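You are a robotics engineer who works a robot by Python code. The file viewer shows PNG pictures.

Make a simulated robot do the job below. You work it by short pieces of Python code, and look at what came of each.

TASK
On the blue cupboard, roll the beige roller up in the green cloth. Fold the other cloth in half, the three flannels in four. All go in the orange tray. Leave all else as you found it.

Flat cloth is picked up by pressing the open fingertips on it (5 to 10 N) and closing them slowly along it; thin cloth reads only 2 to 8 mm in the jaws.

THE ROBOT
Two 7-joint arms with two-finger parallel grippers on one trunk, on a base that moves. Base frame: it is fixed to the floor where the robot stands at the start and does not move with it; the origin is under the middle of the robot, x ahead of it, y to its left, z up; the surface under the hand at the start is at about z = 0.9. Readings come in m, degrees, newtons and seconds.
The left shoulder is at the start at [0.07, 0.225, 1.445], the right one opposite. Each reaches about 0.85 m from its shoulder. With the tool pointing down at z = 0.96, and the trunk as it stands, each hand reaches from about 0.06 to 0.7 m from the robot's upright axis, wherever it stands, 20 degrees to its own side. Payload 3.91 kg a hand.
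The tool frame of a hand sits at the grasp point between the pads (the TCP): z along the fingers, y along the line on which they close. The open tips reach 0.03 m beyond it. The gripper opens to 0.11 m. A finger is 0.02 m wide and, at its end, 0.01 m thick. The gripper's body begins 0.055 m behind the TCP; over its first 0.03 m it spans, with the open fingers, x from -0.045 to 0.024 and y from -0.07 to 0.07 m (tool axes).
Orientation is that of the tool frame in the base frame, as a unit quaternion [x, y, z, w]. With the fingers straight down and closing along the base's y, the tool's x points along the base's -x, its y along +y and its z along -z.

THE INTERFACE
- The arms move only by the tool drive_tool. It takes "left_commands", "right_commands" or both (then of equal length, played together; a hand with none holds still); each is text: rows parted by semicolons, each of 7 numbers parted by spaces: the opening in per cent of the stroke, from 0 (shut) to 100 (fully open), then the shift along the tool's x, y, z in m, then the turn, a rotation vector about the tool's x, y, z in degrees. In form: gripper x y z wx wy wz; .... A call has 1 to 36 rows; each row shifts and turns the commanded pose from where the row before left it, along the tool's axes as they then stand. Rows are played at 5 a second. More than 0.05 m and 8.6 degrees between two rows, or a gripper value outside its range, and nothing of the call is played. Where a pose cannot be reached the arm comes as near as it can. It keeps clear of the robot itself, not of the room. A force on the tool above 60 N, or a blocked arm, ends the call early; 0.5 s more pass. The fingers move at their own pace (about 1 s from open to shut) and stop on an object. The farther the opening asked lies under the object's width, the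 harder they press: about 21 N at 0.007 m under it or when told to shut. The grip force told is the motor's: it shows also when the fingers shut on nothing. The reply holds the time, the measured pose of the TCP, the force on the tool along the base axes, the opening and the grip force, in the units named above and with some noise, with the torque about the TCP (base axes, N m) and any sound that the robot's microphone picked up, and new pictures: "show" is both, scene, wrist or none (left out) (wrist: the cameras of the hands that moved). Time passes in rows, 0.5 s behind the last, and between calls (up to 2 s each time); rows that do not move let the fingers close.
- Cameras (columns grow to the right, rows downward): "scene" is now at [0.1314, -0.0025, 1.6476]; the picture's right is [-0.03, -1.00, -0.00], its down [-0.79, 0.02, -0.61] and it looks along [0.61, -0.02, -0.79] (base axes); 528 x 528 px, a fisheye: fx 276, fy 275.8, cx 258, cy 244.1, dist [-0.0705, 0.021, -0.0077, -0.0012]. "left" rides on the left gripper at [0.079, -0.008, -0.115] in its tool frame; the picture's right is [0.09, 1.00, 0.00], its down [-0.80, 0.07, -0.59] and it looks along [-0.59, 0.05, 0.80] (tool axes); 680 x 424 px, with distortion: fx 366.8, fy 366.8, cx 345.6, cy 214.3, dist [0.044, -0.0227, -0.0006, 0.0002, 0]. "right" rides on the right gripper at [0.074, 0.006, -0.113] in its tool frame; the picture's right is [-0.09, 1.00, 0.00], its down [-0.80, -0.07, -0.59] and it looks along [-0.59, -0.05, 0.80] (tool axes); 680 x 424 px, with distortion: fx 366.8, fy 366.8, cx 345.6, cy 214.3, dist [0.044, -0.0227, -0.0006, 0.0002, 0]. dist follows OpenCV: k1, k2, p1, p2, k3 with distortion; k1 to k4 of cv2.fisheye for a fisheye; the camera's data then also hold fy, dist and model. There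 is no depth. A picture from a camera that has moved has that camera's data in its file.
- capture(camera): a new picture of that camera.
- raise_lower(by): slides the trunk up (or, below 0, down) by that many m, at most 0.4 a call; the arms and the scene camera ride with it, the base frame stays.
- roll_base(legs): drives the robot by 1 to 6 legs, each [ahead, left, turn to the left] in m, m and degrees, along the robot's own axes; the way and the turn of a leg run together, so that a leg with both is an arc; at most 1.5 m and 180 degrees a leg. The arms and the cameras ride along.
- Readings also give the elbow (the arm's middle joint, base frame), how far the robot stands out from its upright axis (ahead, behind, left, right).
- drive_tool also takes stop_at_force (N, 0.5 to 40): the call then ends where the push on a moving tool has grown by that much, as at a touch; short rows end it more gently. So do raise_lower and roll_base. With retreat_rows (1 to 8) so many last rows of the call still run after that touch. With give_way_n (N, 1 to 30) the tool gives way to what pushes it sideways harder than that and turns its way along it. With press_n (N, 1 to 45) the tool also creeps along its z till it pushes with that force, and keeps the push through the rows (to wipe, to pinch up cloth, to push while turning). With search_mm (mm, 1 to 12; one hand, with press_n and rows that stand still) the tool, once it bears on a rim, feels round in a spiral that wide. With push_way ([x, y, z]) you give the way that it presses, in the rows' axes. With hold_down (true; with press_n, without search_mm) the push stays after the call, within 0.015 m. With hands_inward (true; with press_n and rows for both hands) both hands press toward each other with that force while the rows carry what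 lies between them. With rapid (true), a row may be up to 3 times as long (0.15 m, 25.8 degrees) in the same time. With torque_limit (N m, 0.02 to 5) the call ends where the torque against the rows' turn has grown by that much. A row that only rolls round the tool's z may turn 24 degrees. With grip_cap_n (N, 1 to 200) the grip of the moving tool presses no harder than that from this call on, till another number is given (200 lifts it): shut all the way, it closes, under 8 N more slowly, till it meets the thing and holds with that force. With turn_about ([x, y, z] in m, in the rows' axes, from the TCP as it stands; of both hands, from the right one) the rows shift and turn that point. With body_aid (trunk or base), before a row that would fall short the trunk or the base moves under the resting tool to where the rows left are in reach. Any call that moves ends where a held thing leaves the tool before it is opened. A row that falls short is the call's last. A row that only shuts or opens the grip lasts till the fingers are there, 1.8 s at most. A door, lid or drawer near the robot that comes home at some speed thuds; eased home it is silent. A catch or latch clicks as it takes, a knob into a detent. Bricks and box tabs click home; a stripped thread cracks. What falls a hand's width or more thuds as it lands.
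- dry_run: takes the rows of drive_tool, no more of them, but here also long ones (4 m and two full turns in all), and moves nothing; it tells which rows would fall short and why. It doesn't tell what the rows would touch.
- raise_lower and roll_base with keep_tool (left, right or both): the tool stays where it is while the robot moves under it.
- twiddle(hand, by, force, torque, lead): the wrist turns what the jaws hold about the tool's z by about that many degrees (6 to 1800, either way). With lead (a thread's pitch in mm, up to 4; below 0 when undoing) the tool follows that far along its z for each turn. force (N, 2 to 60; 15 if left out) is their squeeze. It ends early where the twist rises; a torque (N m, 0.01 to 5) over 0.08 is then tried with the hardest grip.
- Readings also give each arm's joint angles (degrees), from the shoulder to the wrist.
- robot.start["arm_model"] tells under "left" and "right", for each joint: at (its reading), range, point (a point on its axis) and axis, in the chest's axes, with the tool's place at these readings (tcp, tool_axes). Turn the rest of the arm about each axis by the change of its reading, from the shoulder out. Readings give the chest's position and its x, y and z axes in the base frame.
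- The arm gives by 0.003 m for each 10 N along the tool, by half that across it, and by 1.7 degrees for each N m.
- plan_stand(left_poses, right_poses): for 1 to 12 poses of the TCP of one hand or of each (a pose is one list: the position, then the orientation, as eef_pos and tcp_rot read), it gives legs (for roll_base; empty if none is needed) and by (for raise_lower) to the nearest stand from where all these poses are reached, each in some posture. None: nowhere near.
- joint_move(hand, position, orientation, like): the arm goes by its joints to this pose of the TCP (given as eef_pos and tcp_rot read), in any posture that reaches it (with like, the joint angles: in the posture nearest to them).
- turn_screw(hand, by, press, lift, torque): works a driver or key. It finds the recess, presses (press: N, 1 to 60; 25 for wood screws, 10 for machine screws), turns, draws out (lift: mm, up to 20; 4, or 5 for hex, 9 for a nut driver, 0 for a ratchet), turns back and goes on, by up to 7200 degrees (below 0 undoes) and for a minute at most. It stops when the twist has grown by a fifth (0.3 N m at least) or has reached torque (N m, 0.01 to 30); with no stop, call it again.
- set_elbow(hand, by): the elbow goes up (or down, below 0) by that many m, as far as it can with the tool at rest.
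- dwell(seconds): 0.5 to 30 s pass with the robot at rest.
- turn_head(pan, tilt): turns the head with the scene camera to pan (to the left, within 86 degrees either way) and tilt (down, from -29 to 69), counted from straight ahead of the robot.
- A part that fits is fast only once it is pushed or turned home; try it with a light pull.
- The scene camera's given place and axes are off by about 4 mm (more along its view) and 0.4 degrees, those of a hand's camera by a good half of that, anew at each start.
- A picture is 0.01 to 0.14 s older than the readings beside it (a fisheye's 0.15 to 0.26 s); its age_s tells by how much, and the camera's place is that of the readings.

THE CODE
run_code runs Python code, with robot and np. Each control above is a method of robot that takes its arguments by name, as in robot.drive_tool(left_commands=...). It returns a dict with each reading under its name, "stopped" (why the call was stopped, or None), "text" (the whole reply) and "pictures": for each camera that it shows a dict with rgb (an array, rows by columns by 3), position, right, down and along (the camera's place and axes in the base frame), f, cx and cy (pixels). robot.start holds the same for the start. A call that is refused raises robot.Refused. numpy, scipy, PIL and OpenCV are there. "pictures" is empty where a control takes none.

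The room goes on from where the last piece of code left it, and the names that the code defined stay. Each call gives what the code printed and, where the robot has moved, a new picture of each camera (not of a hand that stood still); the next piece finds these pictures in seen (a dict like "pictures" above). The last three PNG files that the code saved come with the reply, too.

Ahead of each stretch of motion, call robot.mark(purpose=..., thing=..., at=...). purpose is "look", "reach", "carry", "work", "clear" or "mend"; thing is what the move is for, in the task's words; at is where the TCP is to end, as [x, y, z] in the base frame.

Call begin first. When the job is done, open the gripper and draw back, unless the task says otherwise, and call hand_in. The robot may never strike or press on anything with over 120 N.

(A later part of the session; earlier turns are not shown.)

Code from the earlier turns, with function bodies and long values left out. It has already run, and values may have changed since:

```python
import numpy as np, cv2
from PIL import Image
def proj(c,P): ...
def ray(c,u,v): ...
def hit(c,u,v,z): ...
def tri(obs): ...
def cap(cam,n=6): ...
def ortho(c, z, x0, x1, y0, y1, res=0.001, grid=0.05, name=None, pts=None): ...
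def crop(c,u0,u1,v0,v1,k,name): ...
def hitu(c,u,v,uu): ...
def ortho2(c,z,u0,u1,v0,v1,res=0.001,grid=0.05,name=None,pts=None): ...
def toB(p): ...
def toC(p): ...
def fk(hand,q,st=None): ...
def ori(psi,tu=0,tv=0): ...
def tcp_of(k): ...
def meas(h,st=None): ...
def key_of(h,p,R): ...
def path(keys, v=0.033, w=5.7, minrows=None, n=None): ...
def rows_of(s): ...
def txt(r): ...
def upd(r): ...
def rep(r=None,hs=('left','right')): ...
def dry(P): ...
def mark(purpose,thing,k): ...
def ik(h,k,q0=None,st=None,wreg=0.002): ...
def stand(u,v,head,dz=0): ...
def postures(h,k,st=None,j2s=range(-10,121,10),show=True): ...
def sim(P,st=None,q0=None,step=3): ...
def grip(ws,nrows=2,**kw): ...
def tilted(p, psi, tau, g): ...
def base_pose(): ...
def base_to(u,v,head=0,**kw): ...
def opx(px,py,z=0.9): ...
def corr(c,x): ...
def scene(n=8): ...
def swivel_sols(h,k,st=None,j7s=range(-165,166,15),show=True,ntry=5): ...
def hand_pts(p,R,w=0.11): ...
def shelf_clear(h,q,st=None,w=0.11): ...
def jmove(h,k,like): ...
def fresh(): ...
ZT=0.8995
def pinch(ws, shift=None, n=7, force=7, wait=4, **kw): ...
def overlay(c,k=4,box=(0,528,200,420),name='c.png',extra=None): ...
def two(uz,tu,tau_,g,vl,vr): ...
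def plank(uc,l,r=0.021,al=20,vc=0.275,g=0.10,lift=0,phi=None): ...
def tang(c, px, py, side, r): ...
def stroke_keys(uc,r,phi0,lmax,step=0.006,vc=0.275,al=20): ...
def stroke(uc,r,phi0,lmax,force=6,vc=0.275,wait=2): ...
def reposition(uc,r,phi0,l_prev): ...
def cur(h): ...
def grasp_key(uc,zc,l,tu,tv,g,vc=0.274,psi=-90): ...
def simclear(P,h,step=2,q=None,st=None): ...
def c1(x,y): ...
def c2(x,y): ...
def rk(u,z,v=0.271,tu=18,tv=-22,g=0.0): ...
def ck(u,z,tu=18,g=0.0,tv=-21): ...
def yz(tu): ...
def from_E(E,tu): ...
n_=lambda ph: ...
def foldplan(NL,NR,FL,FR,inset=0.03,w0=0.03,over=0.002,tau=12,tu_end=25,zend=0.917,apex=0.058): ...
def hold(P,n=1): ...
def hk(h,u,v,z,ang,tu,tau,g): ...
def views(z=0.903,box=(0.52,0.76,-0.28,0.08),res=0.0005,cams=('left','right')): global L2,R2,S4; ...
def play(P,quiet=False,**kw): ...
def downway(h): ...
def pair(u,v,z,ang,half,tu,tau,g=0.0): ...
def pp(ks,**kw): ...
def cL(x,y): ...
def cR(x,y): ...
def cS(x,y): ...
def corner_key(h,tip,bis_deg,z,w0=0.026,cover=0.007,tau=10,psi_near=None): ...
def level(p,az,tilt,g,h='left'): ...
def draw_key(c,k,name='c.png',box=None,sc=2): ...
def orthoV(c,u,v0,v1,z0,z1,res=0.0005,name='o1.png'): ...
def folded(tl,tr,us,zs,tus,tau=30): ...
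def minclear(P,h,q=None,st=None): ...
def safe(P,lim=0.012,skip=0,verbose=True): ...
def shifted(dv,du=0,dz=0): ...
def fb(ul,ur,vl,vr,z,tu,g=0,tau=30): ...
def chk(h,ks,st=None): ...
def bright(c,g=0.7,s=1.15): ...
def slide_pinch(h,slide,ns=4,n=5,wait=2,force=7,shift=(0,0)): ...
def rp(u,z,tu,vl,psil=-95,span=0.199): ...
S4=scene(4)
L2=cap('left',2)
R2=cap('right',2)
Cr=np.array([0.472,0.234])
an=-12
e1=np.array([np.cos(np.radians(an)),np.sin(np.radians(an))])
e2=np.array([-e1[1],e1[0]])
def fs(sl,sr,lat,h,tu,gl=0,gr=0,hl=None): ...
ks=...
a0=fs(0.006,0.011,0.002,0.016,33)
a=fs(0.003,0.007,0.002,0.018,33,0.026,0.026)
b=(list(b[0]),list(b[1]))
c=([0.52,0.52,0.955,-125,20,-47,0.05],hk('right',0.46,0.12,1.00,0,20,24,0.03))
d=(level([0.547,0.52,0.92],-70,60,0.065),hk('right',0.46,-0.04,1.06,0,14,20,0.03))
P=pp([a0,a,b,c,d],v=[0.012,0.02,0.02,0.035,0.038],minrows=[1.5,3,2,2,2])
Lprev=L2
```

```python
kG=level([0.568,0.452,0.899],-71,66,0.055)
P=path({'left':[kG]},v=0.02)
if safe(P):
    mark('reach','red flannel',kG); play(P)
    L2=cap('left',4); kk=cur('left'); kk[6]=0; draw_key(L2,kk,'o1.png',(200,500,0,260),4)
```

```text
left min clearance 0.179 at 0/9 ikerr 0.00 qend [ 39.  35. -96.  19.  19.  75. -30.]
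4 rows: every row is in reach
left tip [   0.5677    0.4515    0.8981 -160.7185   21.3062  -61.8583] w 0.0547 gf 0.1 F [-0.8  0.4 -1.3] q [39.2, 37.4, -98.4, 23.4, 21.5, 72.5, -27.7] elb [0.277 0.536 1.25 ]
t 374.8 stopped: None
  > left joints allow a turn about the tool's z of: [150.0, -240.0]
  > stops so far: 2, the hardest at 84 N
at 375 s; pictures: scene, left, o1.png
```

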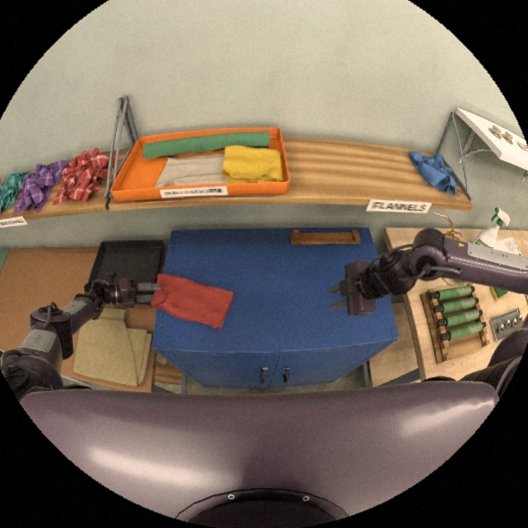

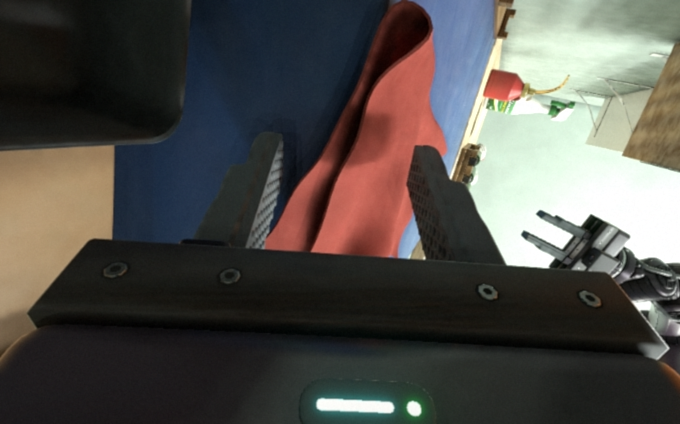

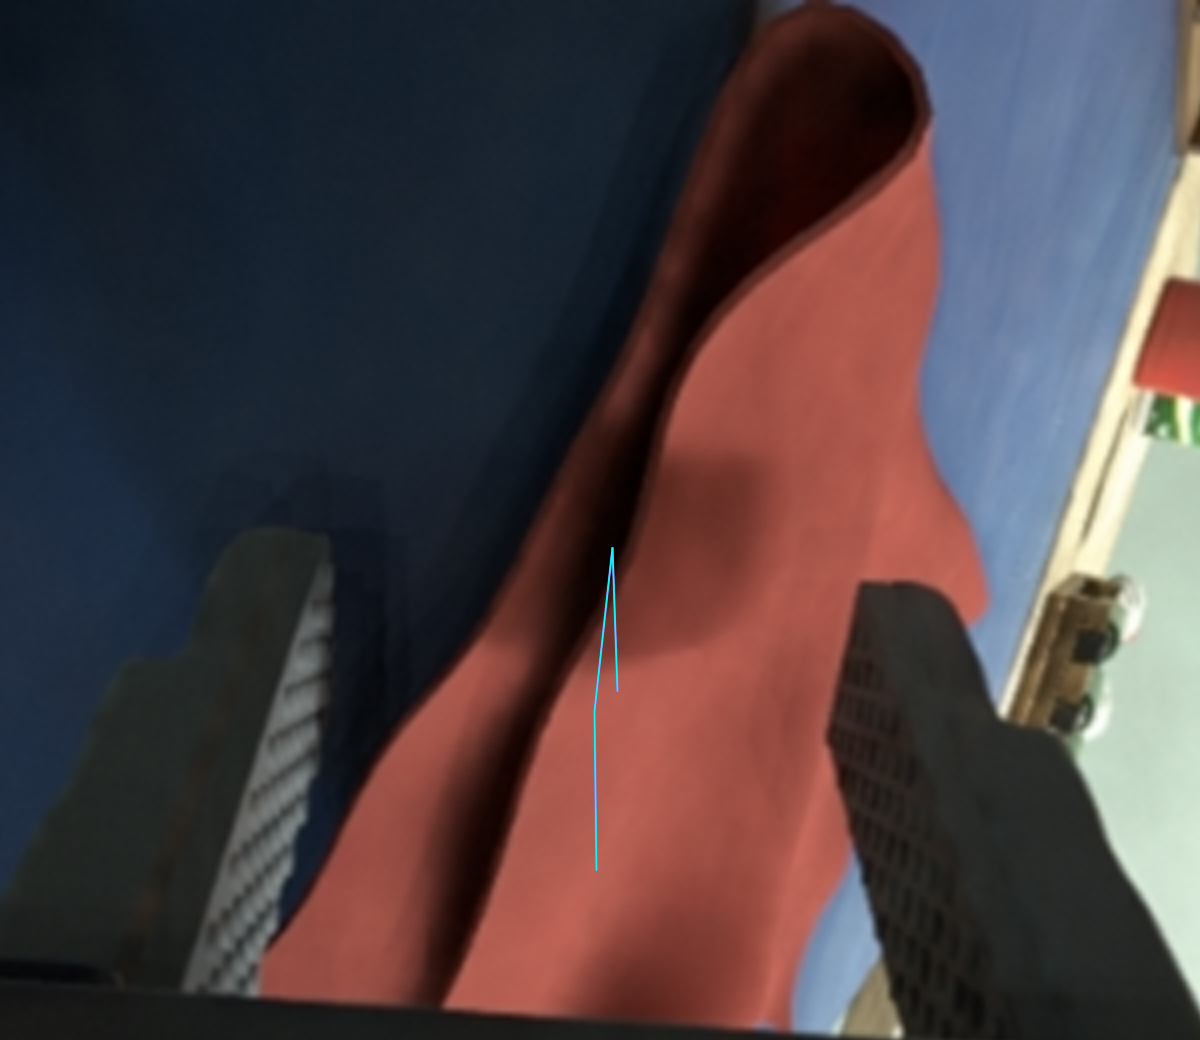

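```python
def curve3d(c1,pts1,c2,pts2,rng=(0.08,0.25)):
    pts2=np.array(pts2,float); t=np.linspace(0,len(pts2)-1,300); C=np.c_[np.interp(t,np.arange(len(pts2)),pts2[:,0]),np.interp(t,np.arange(len(pts2)),pts2[:,1])]
    out=[]
    for p in pts1:
        d=ray(c1,*p); d=d/np.linalg.norm(d); best=(1e9,None)
        for s in np.linspace(*rng,340):
            X=c1['position']+s*d; e=np.linalg.norm(C-proj(c2,X),axis=1).min()
            if e<best[0]: best=(e,X)
        out.append((toC(best[1]).round(4).tolist(),round(best[0],1)))
    return out
top2=[(412,32),(390,53),(381,78),(372,100),(355,142),(341,172),(327,203)]
bot2=[(398,10),(380,50),(356,95),(330,130),(302,170)]
for x in curve3d(L2,[(368,97),(360,130),(345,165),(335,183),(325,215)],Lprev,top2): print('top',x)
for x in curve3d(L2,[(360,75),(345,108),(330,142),(313,168),(295,190)],Lprev,bot2): print('bot',x)
```

```text
top ([0.5938, 0.463, 0.9036], np.float64(0.0))
top ([0.5825, 0.4755, 0.9076], np.float64(0.1))
top ([0.5674, 0.4683, 0.9025], np.float64(0.1))
top ([0.5544, 0.4501, 0.8933], np.float64(0.1))
top ([0.5431, 0.4635, 0.897], np.float64(0.1))
bot ([0.6006, 0.4661, 0.8996], np.float64(0.1))
bot ([0.5882, 0.4705, 0.8982], np.float64(0.0))
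bot ([0.5759, 0.4782, 0.8983], np.float64(0.1))
bot ([0.5651, 0.4797, 0.8945], np.float64(0.1))
bot ([0.5527, 0.4736, 0.8859], np.float64(0.1))
at 375 s; pictures: none, as the robot has not moved
```

```python
k1=level([0.568,0.451,0.900],-71,66,0.033)
k2=level([0.568,0.450,0.903],-71,66,0.012)
k3=level([0.568,0.448,0.906],-71,66,0.0)
P=path({'left':[k1,k2,k3]},minrows=[2,2,2]); P['left']=np.vstack([P['left'],P['left'][-1:],P['left'][-1:]])
mark('work','red flannel',k3); play(P)
Er=np.array([0.510,0.220]); an=-14.3
def sk(t,z,psi,tu,tv,g=0,off=0):
    a=np.radians(an); e1=np.array([np.cos(a),np.sin(a)]); e2=np.array([-e1[1],e1[0]]); p=Er+t*e2+off*e1; T=tu*e1+tv*e2
    return [p[0],p[1],z,psi+an,T[0],T[1],g]
ks=[sk(0.229,0.927,-149,34,-50),sk(0.207,0.96,-156,31,-38),sk(0.167,0.99,-166,29,-22),sk(0.118,1.0,-176,27,-3),sk(0.07,0.987,-180,25,18),sk(0.04,0.955,-180,24,30)]
kr=[0.46,-0.16,1.10,95,14,16,0.03]; c0=cur('right')
P=path({'left':ks,'right':[c0+(np.array(kr)-c0)*f for f in (0.1,0.3,0.55,0.8,0.95,1)]},v=[0.014,0.02,0.025,0.025,0.025,0.022])
chk('left',ks); ok=safe(P)
L2=cap('left',3); crop(L2,200,500,0,260,3,'o1.png');
```

```text
left tip [   0.5686    0.4511    0.906  -160.9201   21.7329  -62.261 ] w 0.0039 gf 4.3 F [-1.3  2.4 -3.7] q [40.2, 40.1, -99.9, 28.1, 23.3, 70.2, -26.3] elb [0.275 0.548 1.258]
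t 376.5 stopped: None
  > left joints allow a turn about the tool's z of: [160.0, -250.0]
  > stops so far: 2, the hardest at 84 N
[   0.567    0.442    0.927 -163.3     20.597  -56.849    0.   ] [  52.   50. -114.   50.   19.   56.  -30.] 0.0 clr 0.166 [[0.28, 0.59, 1.31], [0.44, 0.62, 1.08]]
[   0.561    0.421    0.96  -170.3     20.654  -44.48     0.   ] [  73.   60. -126.   77.    2.   33.  -47.] 0.0 clr 0.111 [[0.27, 0.62, 1.39], [0.45, 0.59, 1.16]]
[   0.551    0.382    0.99  -180.3     22.667  -28.481    0.   ] [  86.   64. -130.   99.  -13.    4.  -59.] 0.0 clr 0.068 [[0.27, 0.63, 1.42], [0.44, 0.51, 1.23]]
[   0.539    0.334    1.    -190.3     25.422   -9.576    0.   ] [  91.   52. -130.  110.  -28.  -26.  -54.] 0.0 clr 0.061 [[0.32, 0.6, 1.44], [0.44, 0.4, 1.26]]
[   0.527    0.288    0.987 -194.3     28.671   11.267    0.   ] [  85.   23. -124.  103.  -62.  -43.  -24.] 0.0 clr 0.081 [[0.4, 0.48, 1.41], [0.44, 0.24, 1.25]]
[   0.52     0.259    0.955 -194.3     30.666   23.142    0.   ] [  76.    4. -124.   86.  -79.  -44.  -10.] 0.0 clr 0.111 [[0.41, 0.38, 1.36], [0.43, 0.15, 1.19]]
left min clearance 0.059 at 20/37 ikerr 0.00 qend [  79.    1. -129.   87.  -76.  -39.   -8.]
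right min clearance 0.093 at 36/37 ikerr 0.00 qend [ 105.   89. -120.  122.  -56.   -1.   25.]
18 rows: every row is in reach
at 377 s; pictures: scene, left, o1.png
```

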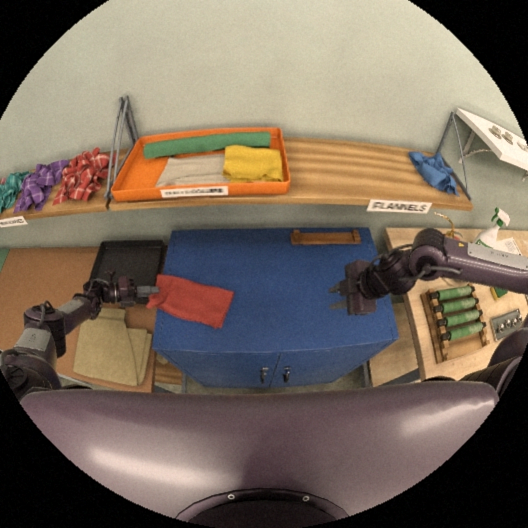

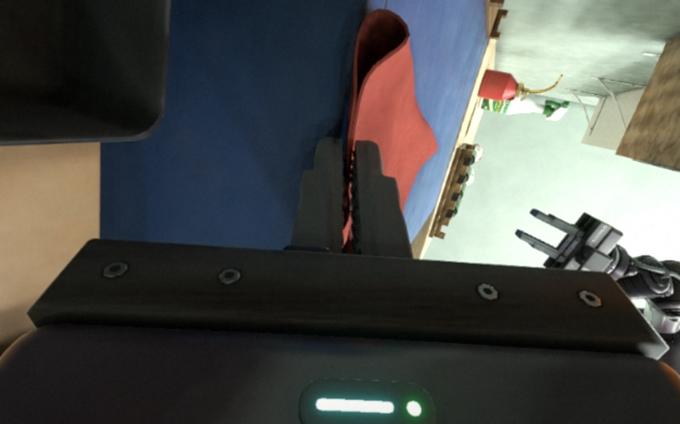

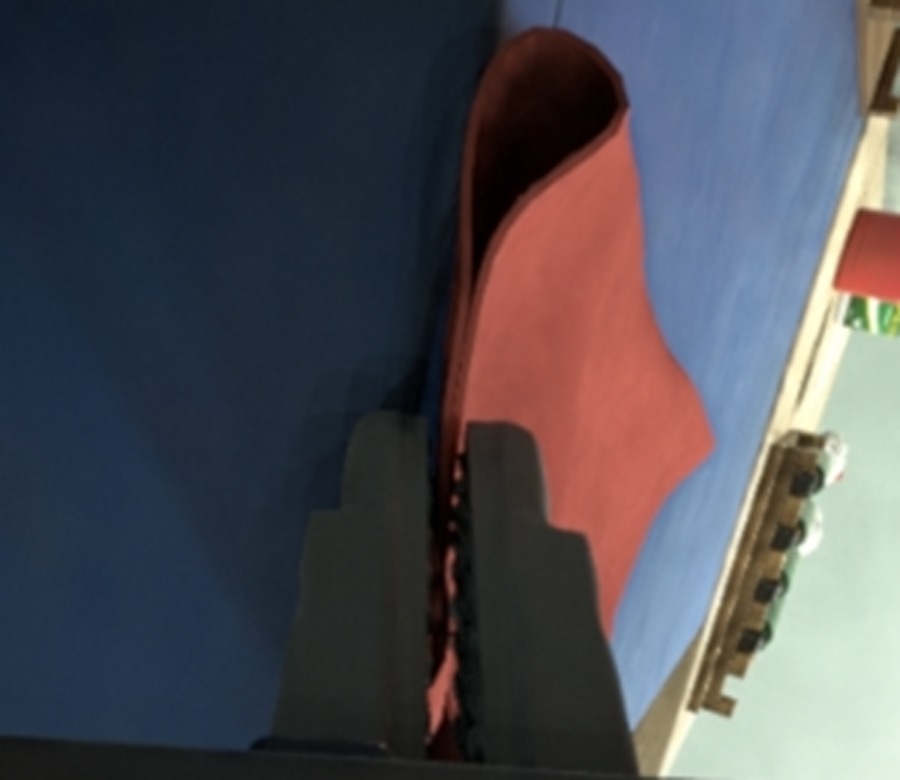

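```python
if ok: mark('work','red flannel',ks[-1]); play(P)
views(0.905,(0.42,0.68,0.14,0.44),0.0005,('left',))
Image.fromarray(cv2.resize(L2['rgb'],None,fx=2,fy=2,interpolation=cv2.INTER_CUBIC)).save('o3.png')
```

```text
left tip [   0.5188    0.2557    0.9561 -194.597    30.8358   22.9284] w 0.0037 gf 3.5 F [-2.5 -1.4  2. ] q [74.3, 6.1, -121.6, 87.1, -80.5, -46.5, -10.7] elb [0.408 0.385 1.355]
right tip [ 0.4593 -0.1615  1.1001 95.0079 14.0865 15.9632] w 0.0296 gf 0.1 F [ 2.6 -2.1 -5.5] q [103.4, 90.2, -118.4, 123.1, -56.8, -2.0, 25.5] elb [ 0.145 -0.381  1.441]
t 381.3 stopped: None
  > left joints allow a turn about the tool's z of: [170.0, -180.0]
  > right joints allow a turn about the tool's z of: [140.0, -190.0]
  > stops so far: 2, the hardest at 84 N
at 381 s; pictures: scene, right, left, o1.png, o3.png
```

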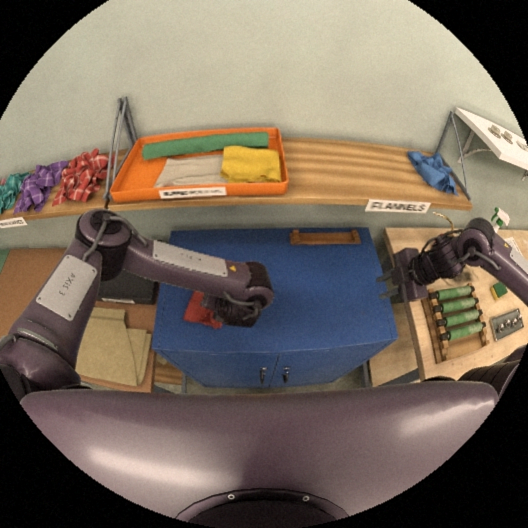

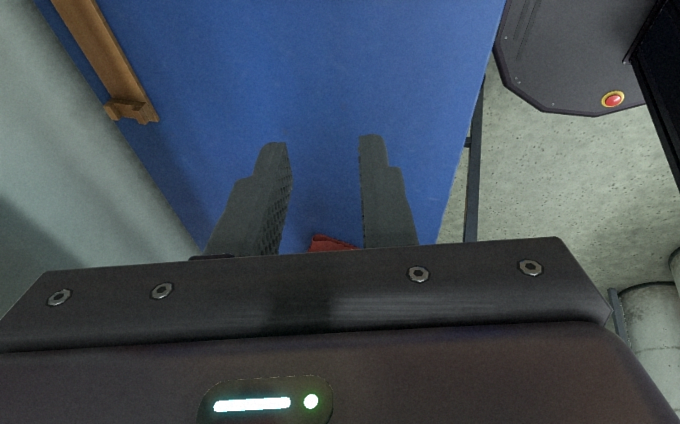

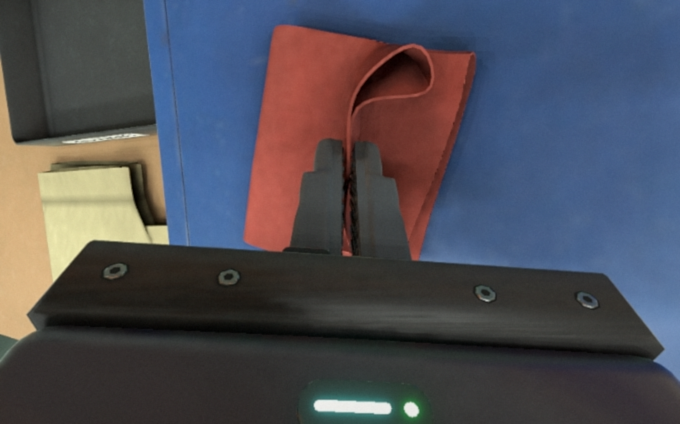

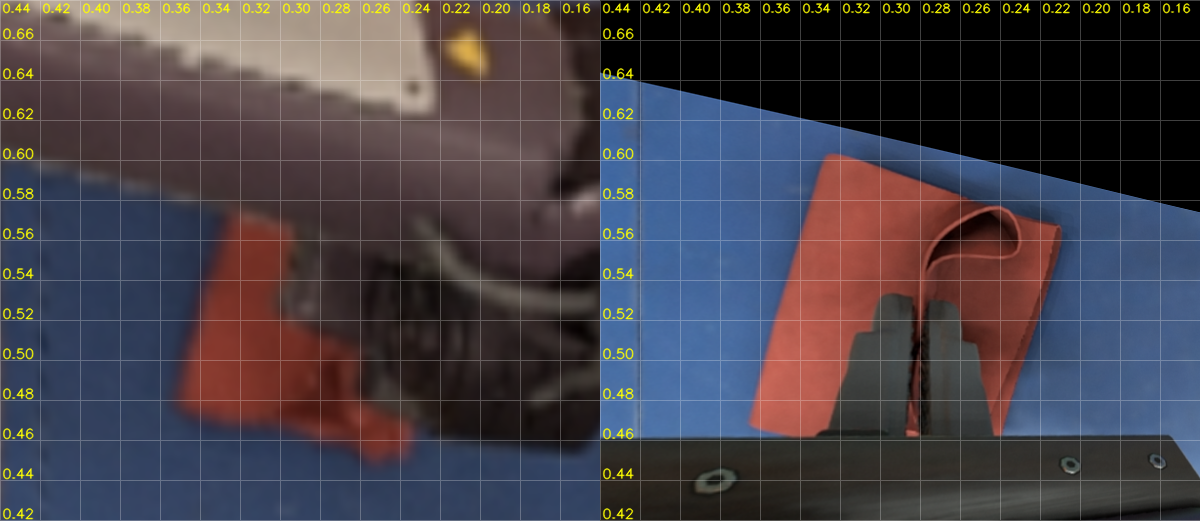

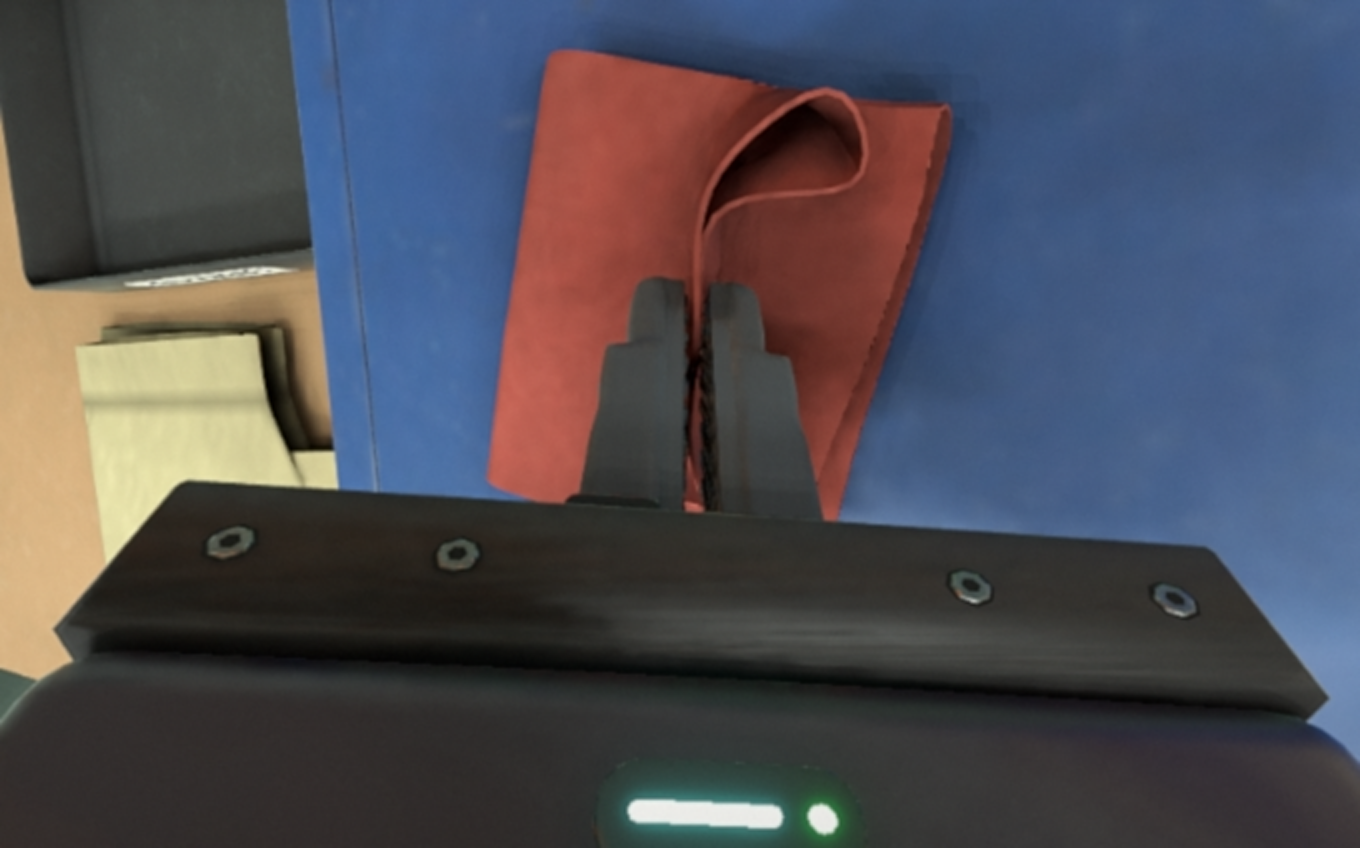

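```python
ks=[sk(0.028,0.937,-180,31,32,off=0.004),sk(0.025,0.922,-180,32,32,off=-0.001)]
P=path({'left':ks},v=0.012)
if safe(P):
    mark('work','red flannel',ks[-1]); play(P,quiet=True)
    ks=[sk(0.021,0.924,-180,32,32,0.026,-0.001),sk(0.0,0.955,-180,30,27,0.03,-0.012),sk(0.04,0.995,-180,27,10,0.04,-0.015),sk(0.105,0.98,-180,25,0,0.045,-0.012)]
    P=path({'left':ks},v=[0.02,0.02,0.03,0.03],minrows=[3,2,2,2])
    if safe(P):
        mark('clear','red flannel',ks[-1]); play(P)
views(0.908,(0.42,0.66,0.14,0.44),0.0004,('left',))
Image.fromarray(cv2.resize(L2['rgb'],None,fx=2,fy=2,interpolation=cv2.INTER_CUBIC)).save('o3.png')
```

```text
left min clearance 0.110 at 0/9 ikerr 0.00 qend [  68.    0. -127.   79.  -77.  -55.   -7.]
4 rows: every row is in reach
left min clearance 0.081 at 21/23 ikerr 0.00 qend [  90.   46. -132.  109.  -29.  -29.  -54.]
11 rows: every row is in reach
left tip [   0.5235    0.3251    0.9813 -194.0293   24.6082   -6.0399] w 0.0456 gf 0.0 F [-2.4 -2.5 -0.4] q [83.8, 50.4, -123.6, 110.8, -32.4, -32.3, -57.5] elb [0.322 0.591 1.412]
t 385.2 stopped: None
  > left joints allow a turn about the tool's z of: [120.0, -250.0]
  > stops so far: 2, the hardest at 84 N
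at 385 s; pictures: scene, left, o1.png, o3.png
```

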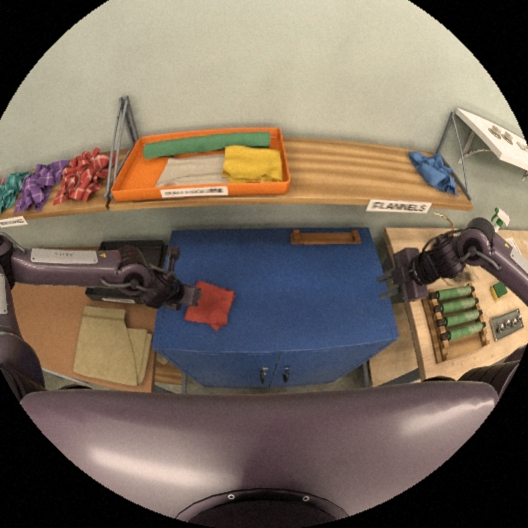

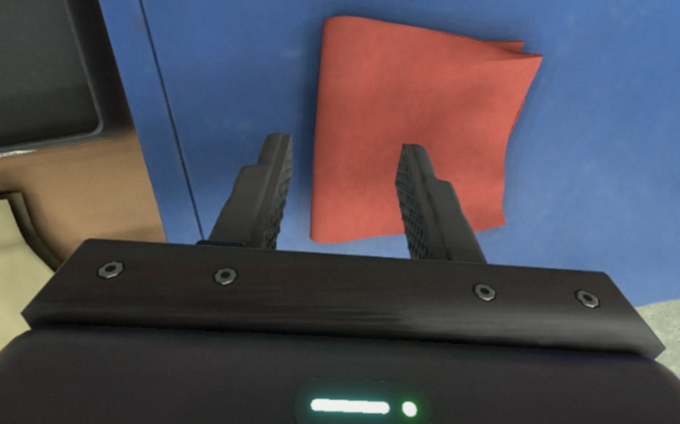

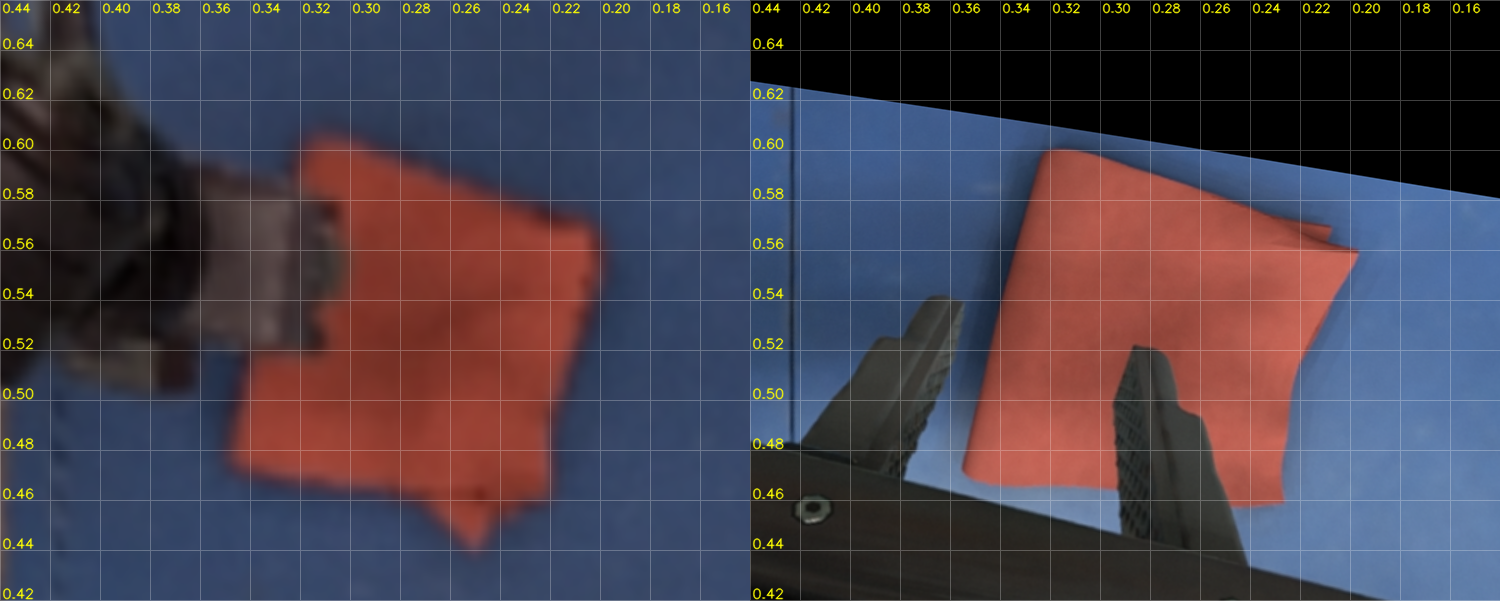

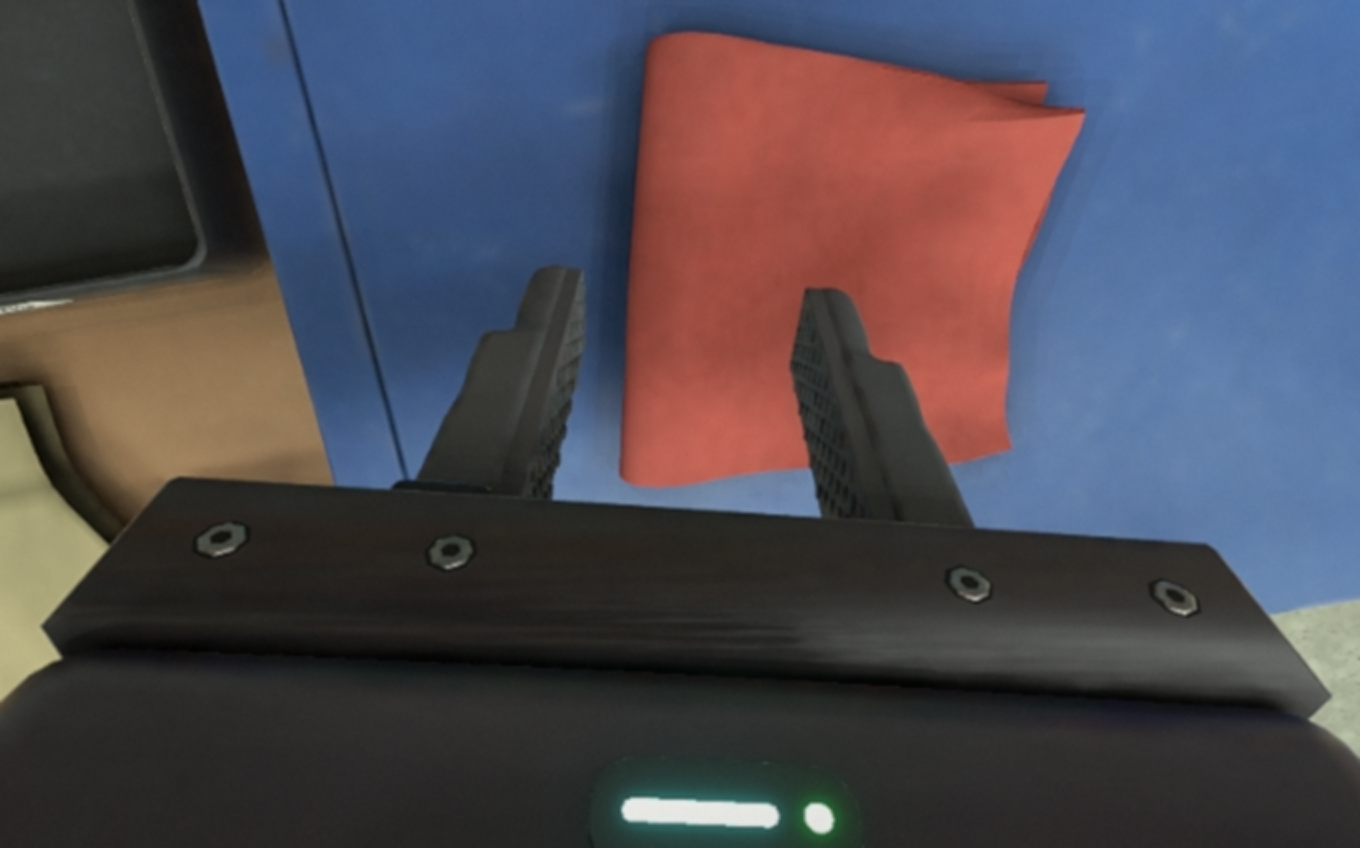

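```python
kP=sk(0.103,0.913,-180,26,-6,0.043,0.0)
P=path({'left':[sk(0.104,0.94,-180,26,-5,0.043,-0.005),kP]},v=[0.025,0.014])
if safe(P):
    mark('reach','red flannel',kP); play(P)
    L2=cap('left',3); crop(L2,200,500,0,260,3,'o1.png')
    e2=np.array([0.247,0.969])
    mark('work','red flannel',cur('left'))
    r=pinch(['left'],shift={'left':-0.008*e2},n=8,wait=3,force=7,push_way=downway('left'))
    L2=cap('left',3); crop(L2,150,600,0,260,3,'o2.png')
    S4=scene(10); crop(S4,150,270,255,345,9,'o3.png');
```

```text
left min clearance 0.081 at 0/9 ikerr 0.00 qend [  75.   46. -126.   97.  -17.  -23.  -66.]
4 rows: every row is in reach
left tip [   0.535     0.3199    0.9123 -194.3947   23.4445  -12.0211] w 0.0435 gf 0.0 F [-1.  -2.4  0.1] q [72.5, 47.4, -122.4, 97.6, -18.5, -24.0, -67.7] elb [0.324 0.579 1.37 ]
t 386.5 stopped: None
  > left joints allow a turn about the tool's z of: [120.0, -350.0]
  > stops so far: 2, the hardest at 84 N
left tip [   0.5341    0.3115    0.9069 -194.2772   23.5682  -12.0181] w 0.0083 gf 17.1 F [-1.2  1.8  7.3] q [71.3, 45.9, -122.0, 96.7, -17.9, -24.8, -67.4] elb [0.327 0.573 1.364]
t 389.3 stopped: None
  > left joints allow a turn about the tool's z of: [120.0, -360.0]
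  > stops so far: 2, the hardest at 84 N
at 389 s; pictures: scene, left, o1.png, o2.png, o3.png
```

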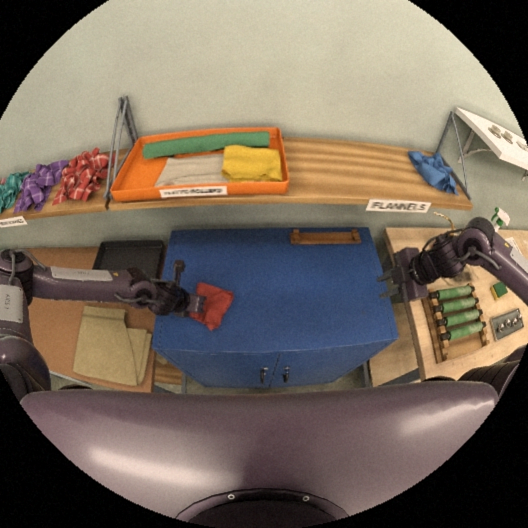

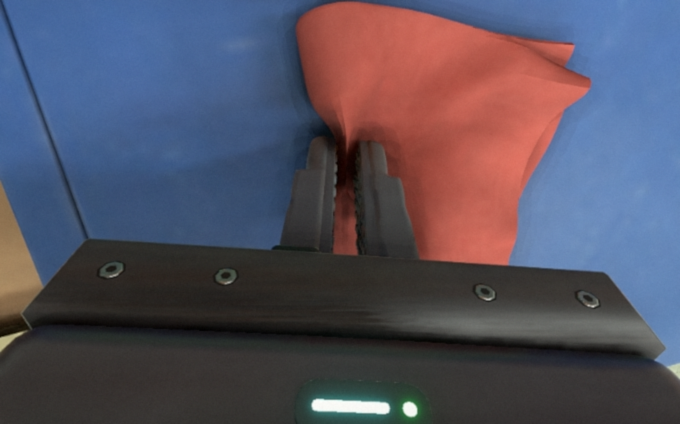

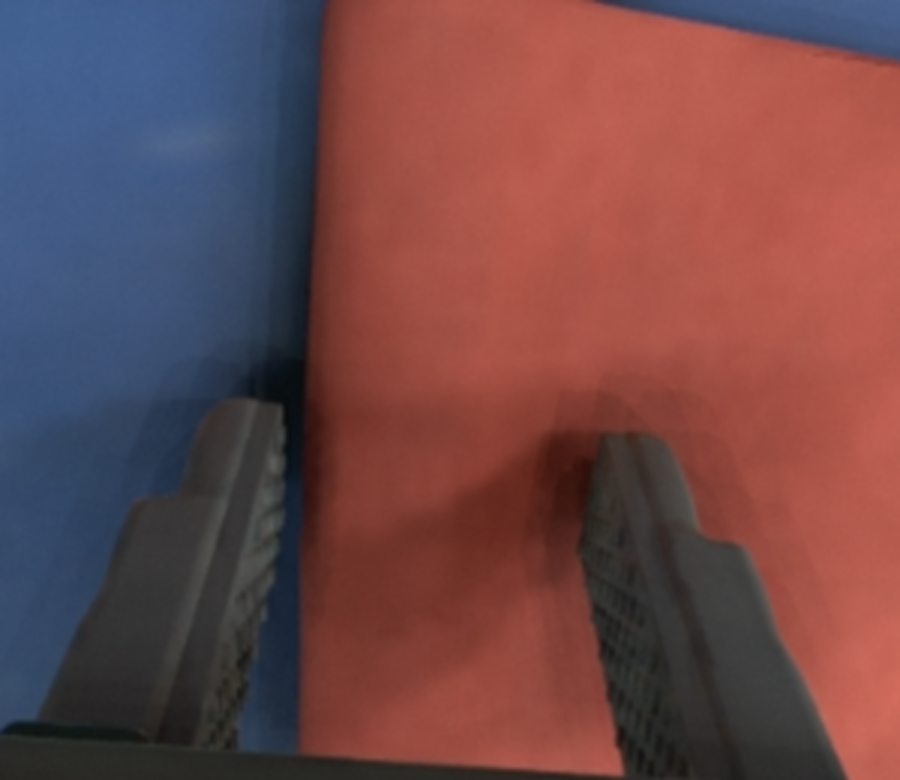

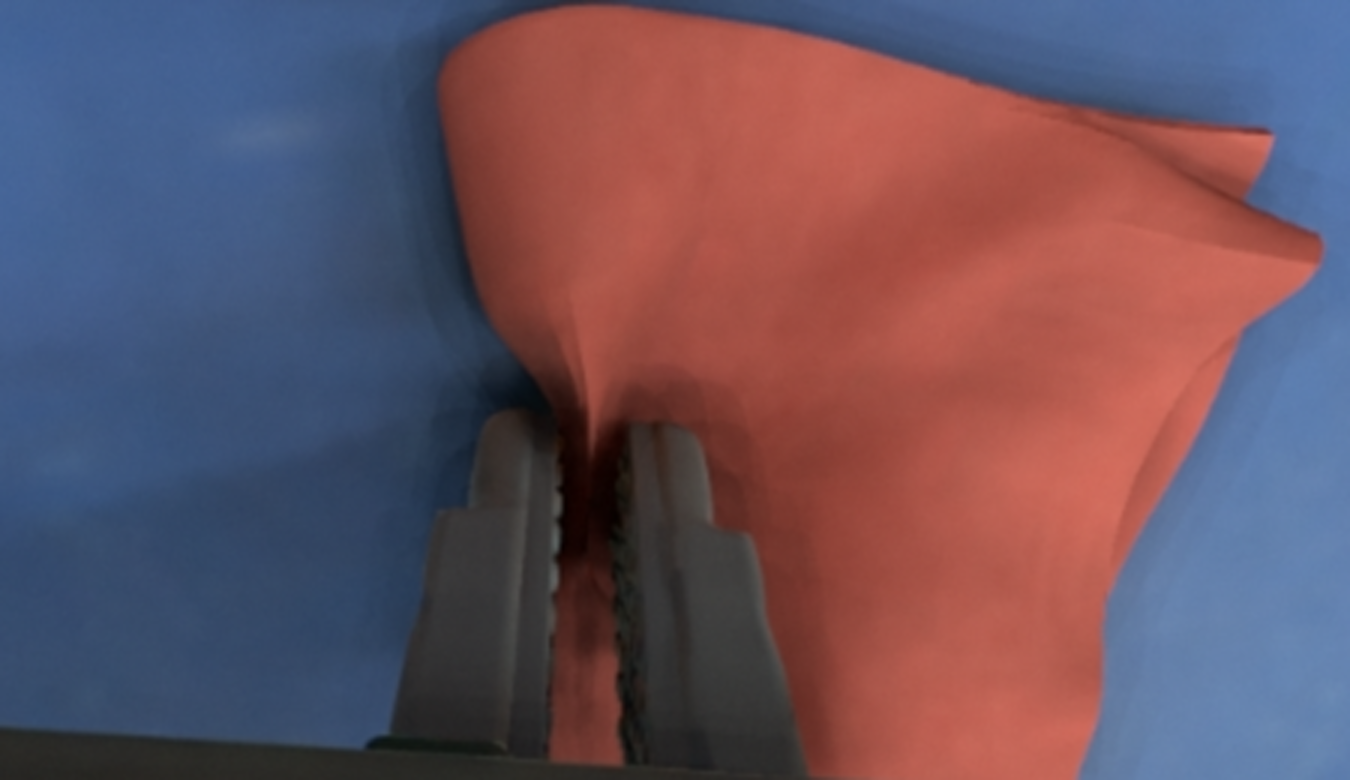

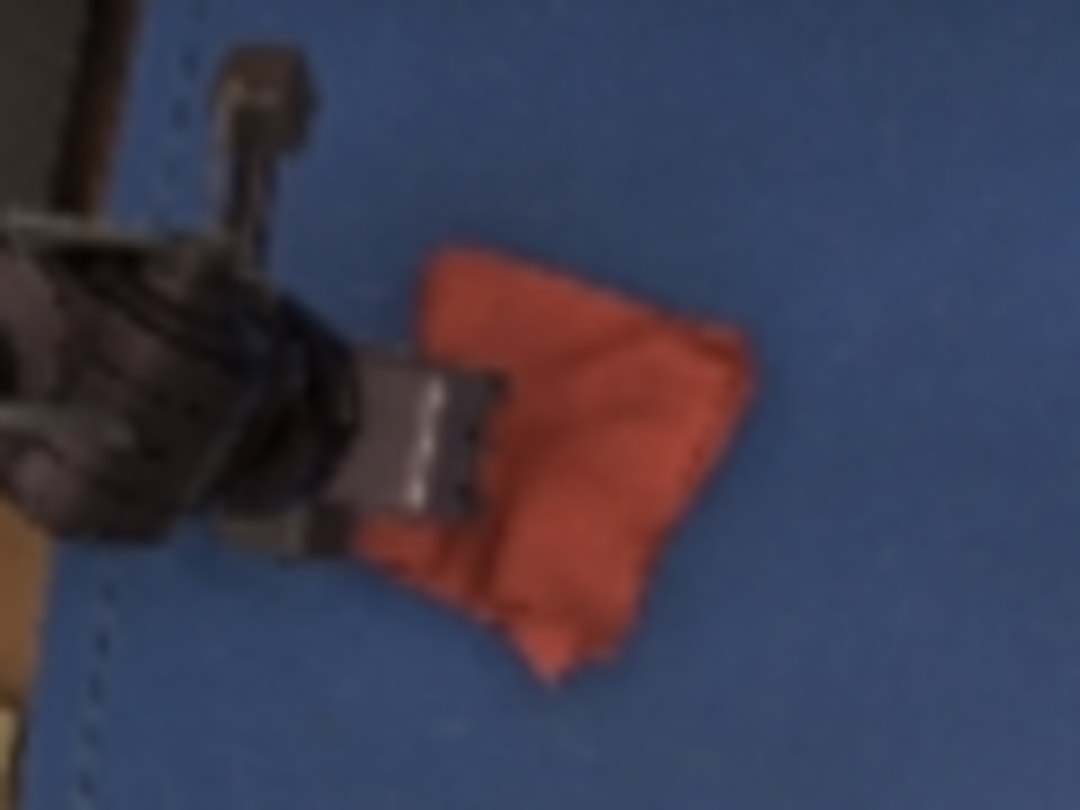

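```python
k=cur('left')
ks=[[k[0]-0.001,k[1]-0.004,0.928,-194,24,-11,0],[k[0]-0.008,k[1]-0.025,0.97,-192,25,-9,0],[0.505,0.275,1.035,-187,26,-5,0]]
P=hold(path({'left':ks},v=[0.012,0.02,0.025]),1)
if safe(P): mark('carry','red flannel',ks[-1]); play(P)
L2=cap('left',2); crop(L2,150,550,0,260,3,'o2.png'); R2=cap('right',2)
S4=scene(3); crop(S4,140,270,245,345,9,'o3.png');
```

```text
left min clearance 0.067 at 17/19 ikerr 0.00 qend [  82.   46. -112.  118.  -50.  -39.  -36.]
9 rows: every row is in reach
left tip [   0.5042    0.276     1.0357 -187.0934   25.9414   -5.0239] w 0.0037 gf 6.9 F [-2.1 -1.1 -3. ] q [82.3, 47.1, -111.6, 119.3, -50.7, -39.4, -36.1] elb [0.335 0.577 1.409]
t 391.9 stopped: None
  > left joints allow a turn about the tool's z of: [150.0, -360.0]
  > stops so far: 2, the hardest at 84 N
at 393 s; pictures: scene, left, o2.png, o3.png
```

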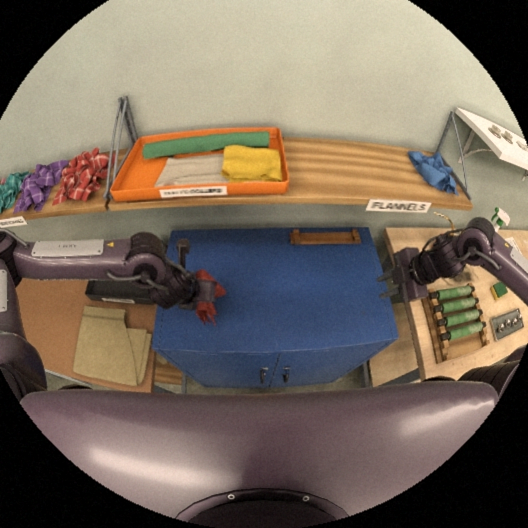

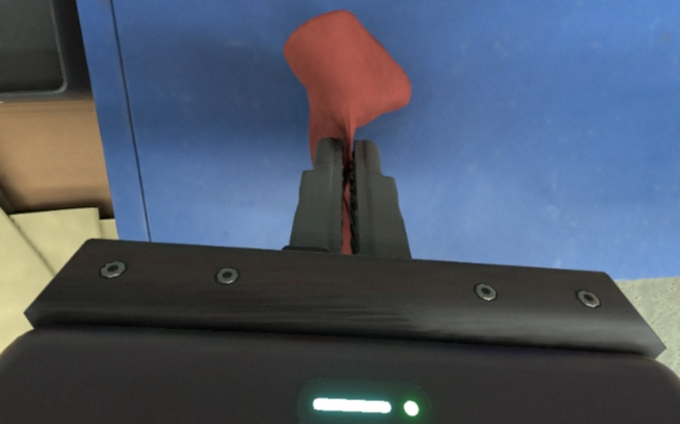

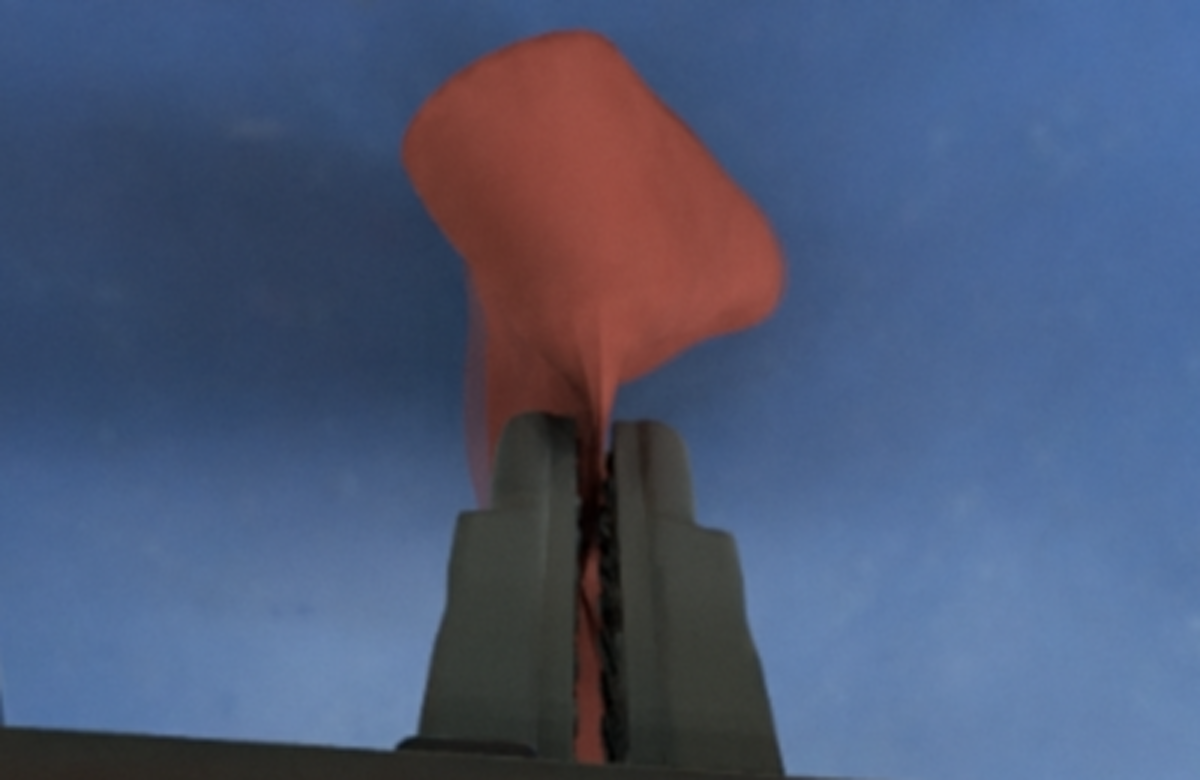

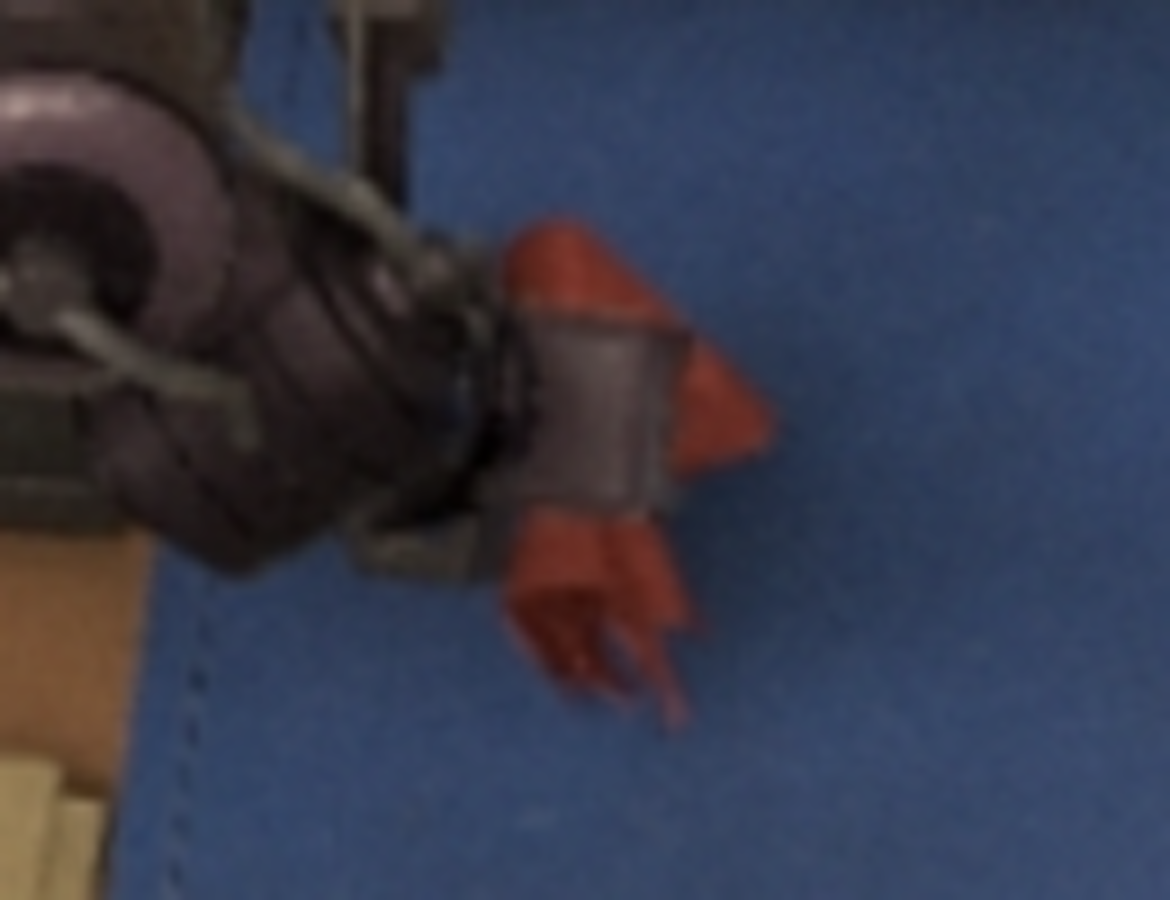

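```python
ks=[[0.472,0.29,1.15,-182,26,-2,0],[0.465,0.32,1.31,-180,26,0,0],[0.50,0.36,1.435,-180,26,0,0],[0.59,0.395,1.455,-180,26,0,0],[0.672,0.405,1.44,-180,26,0,0]]
P=path({'left':ks},v=[0.032,0.035,0.035,0.03,0.022])
if safe(P): mark('carry','red flannel',ks[-1]); play(P)
L2=cap('left',2); crop(L2,150,550,0,260,3,'o2.png')
S4=scene(6); crop(S4,70,250,70,220,7,'o3.png');
```

```text
left min clearance 0.064 at 2/41 ikerr 0.00 qend [ 143.   35. -126.   80.  -74.   25.  -48.]
20 rows: every row is in reach
left tip [   0.6725    0.4057    1.4385 -179.9137   25.8249   -0.2346] w 0.0037 gf 7.5 F [-2.6 -0.8 -1.8] q [143.7, 35.5, -126.6, 81.7, -73.5, 25.1, -47.4] elb [0.281 0.531 1.644]
t 398.5 stopped: None
  > left joints allow a turn about the tool's z of: [130.0, -220.0]
  > stops so far: 2, the hardest at 84 N
at 399 s; pictures: scene, left, o2.png, o3.png
```

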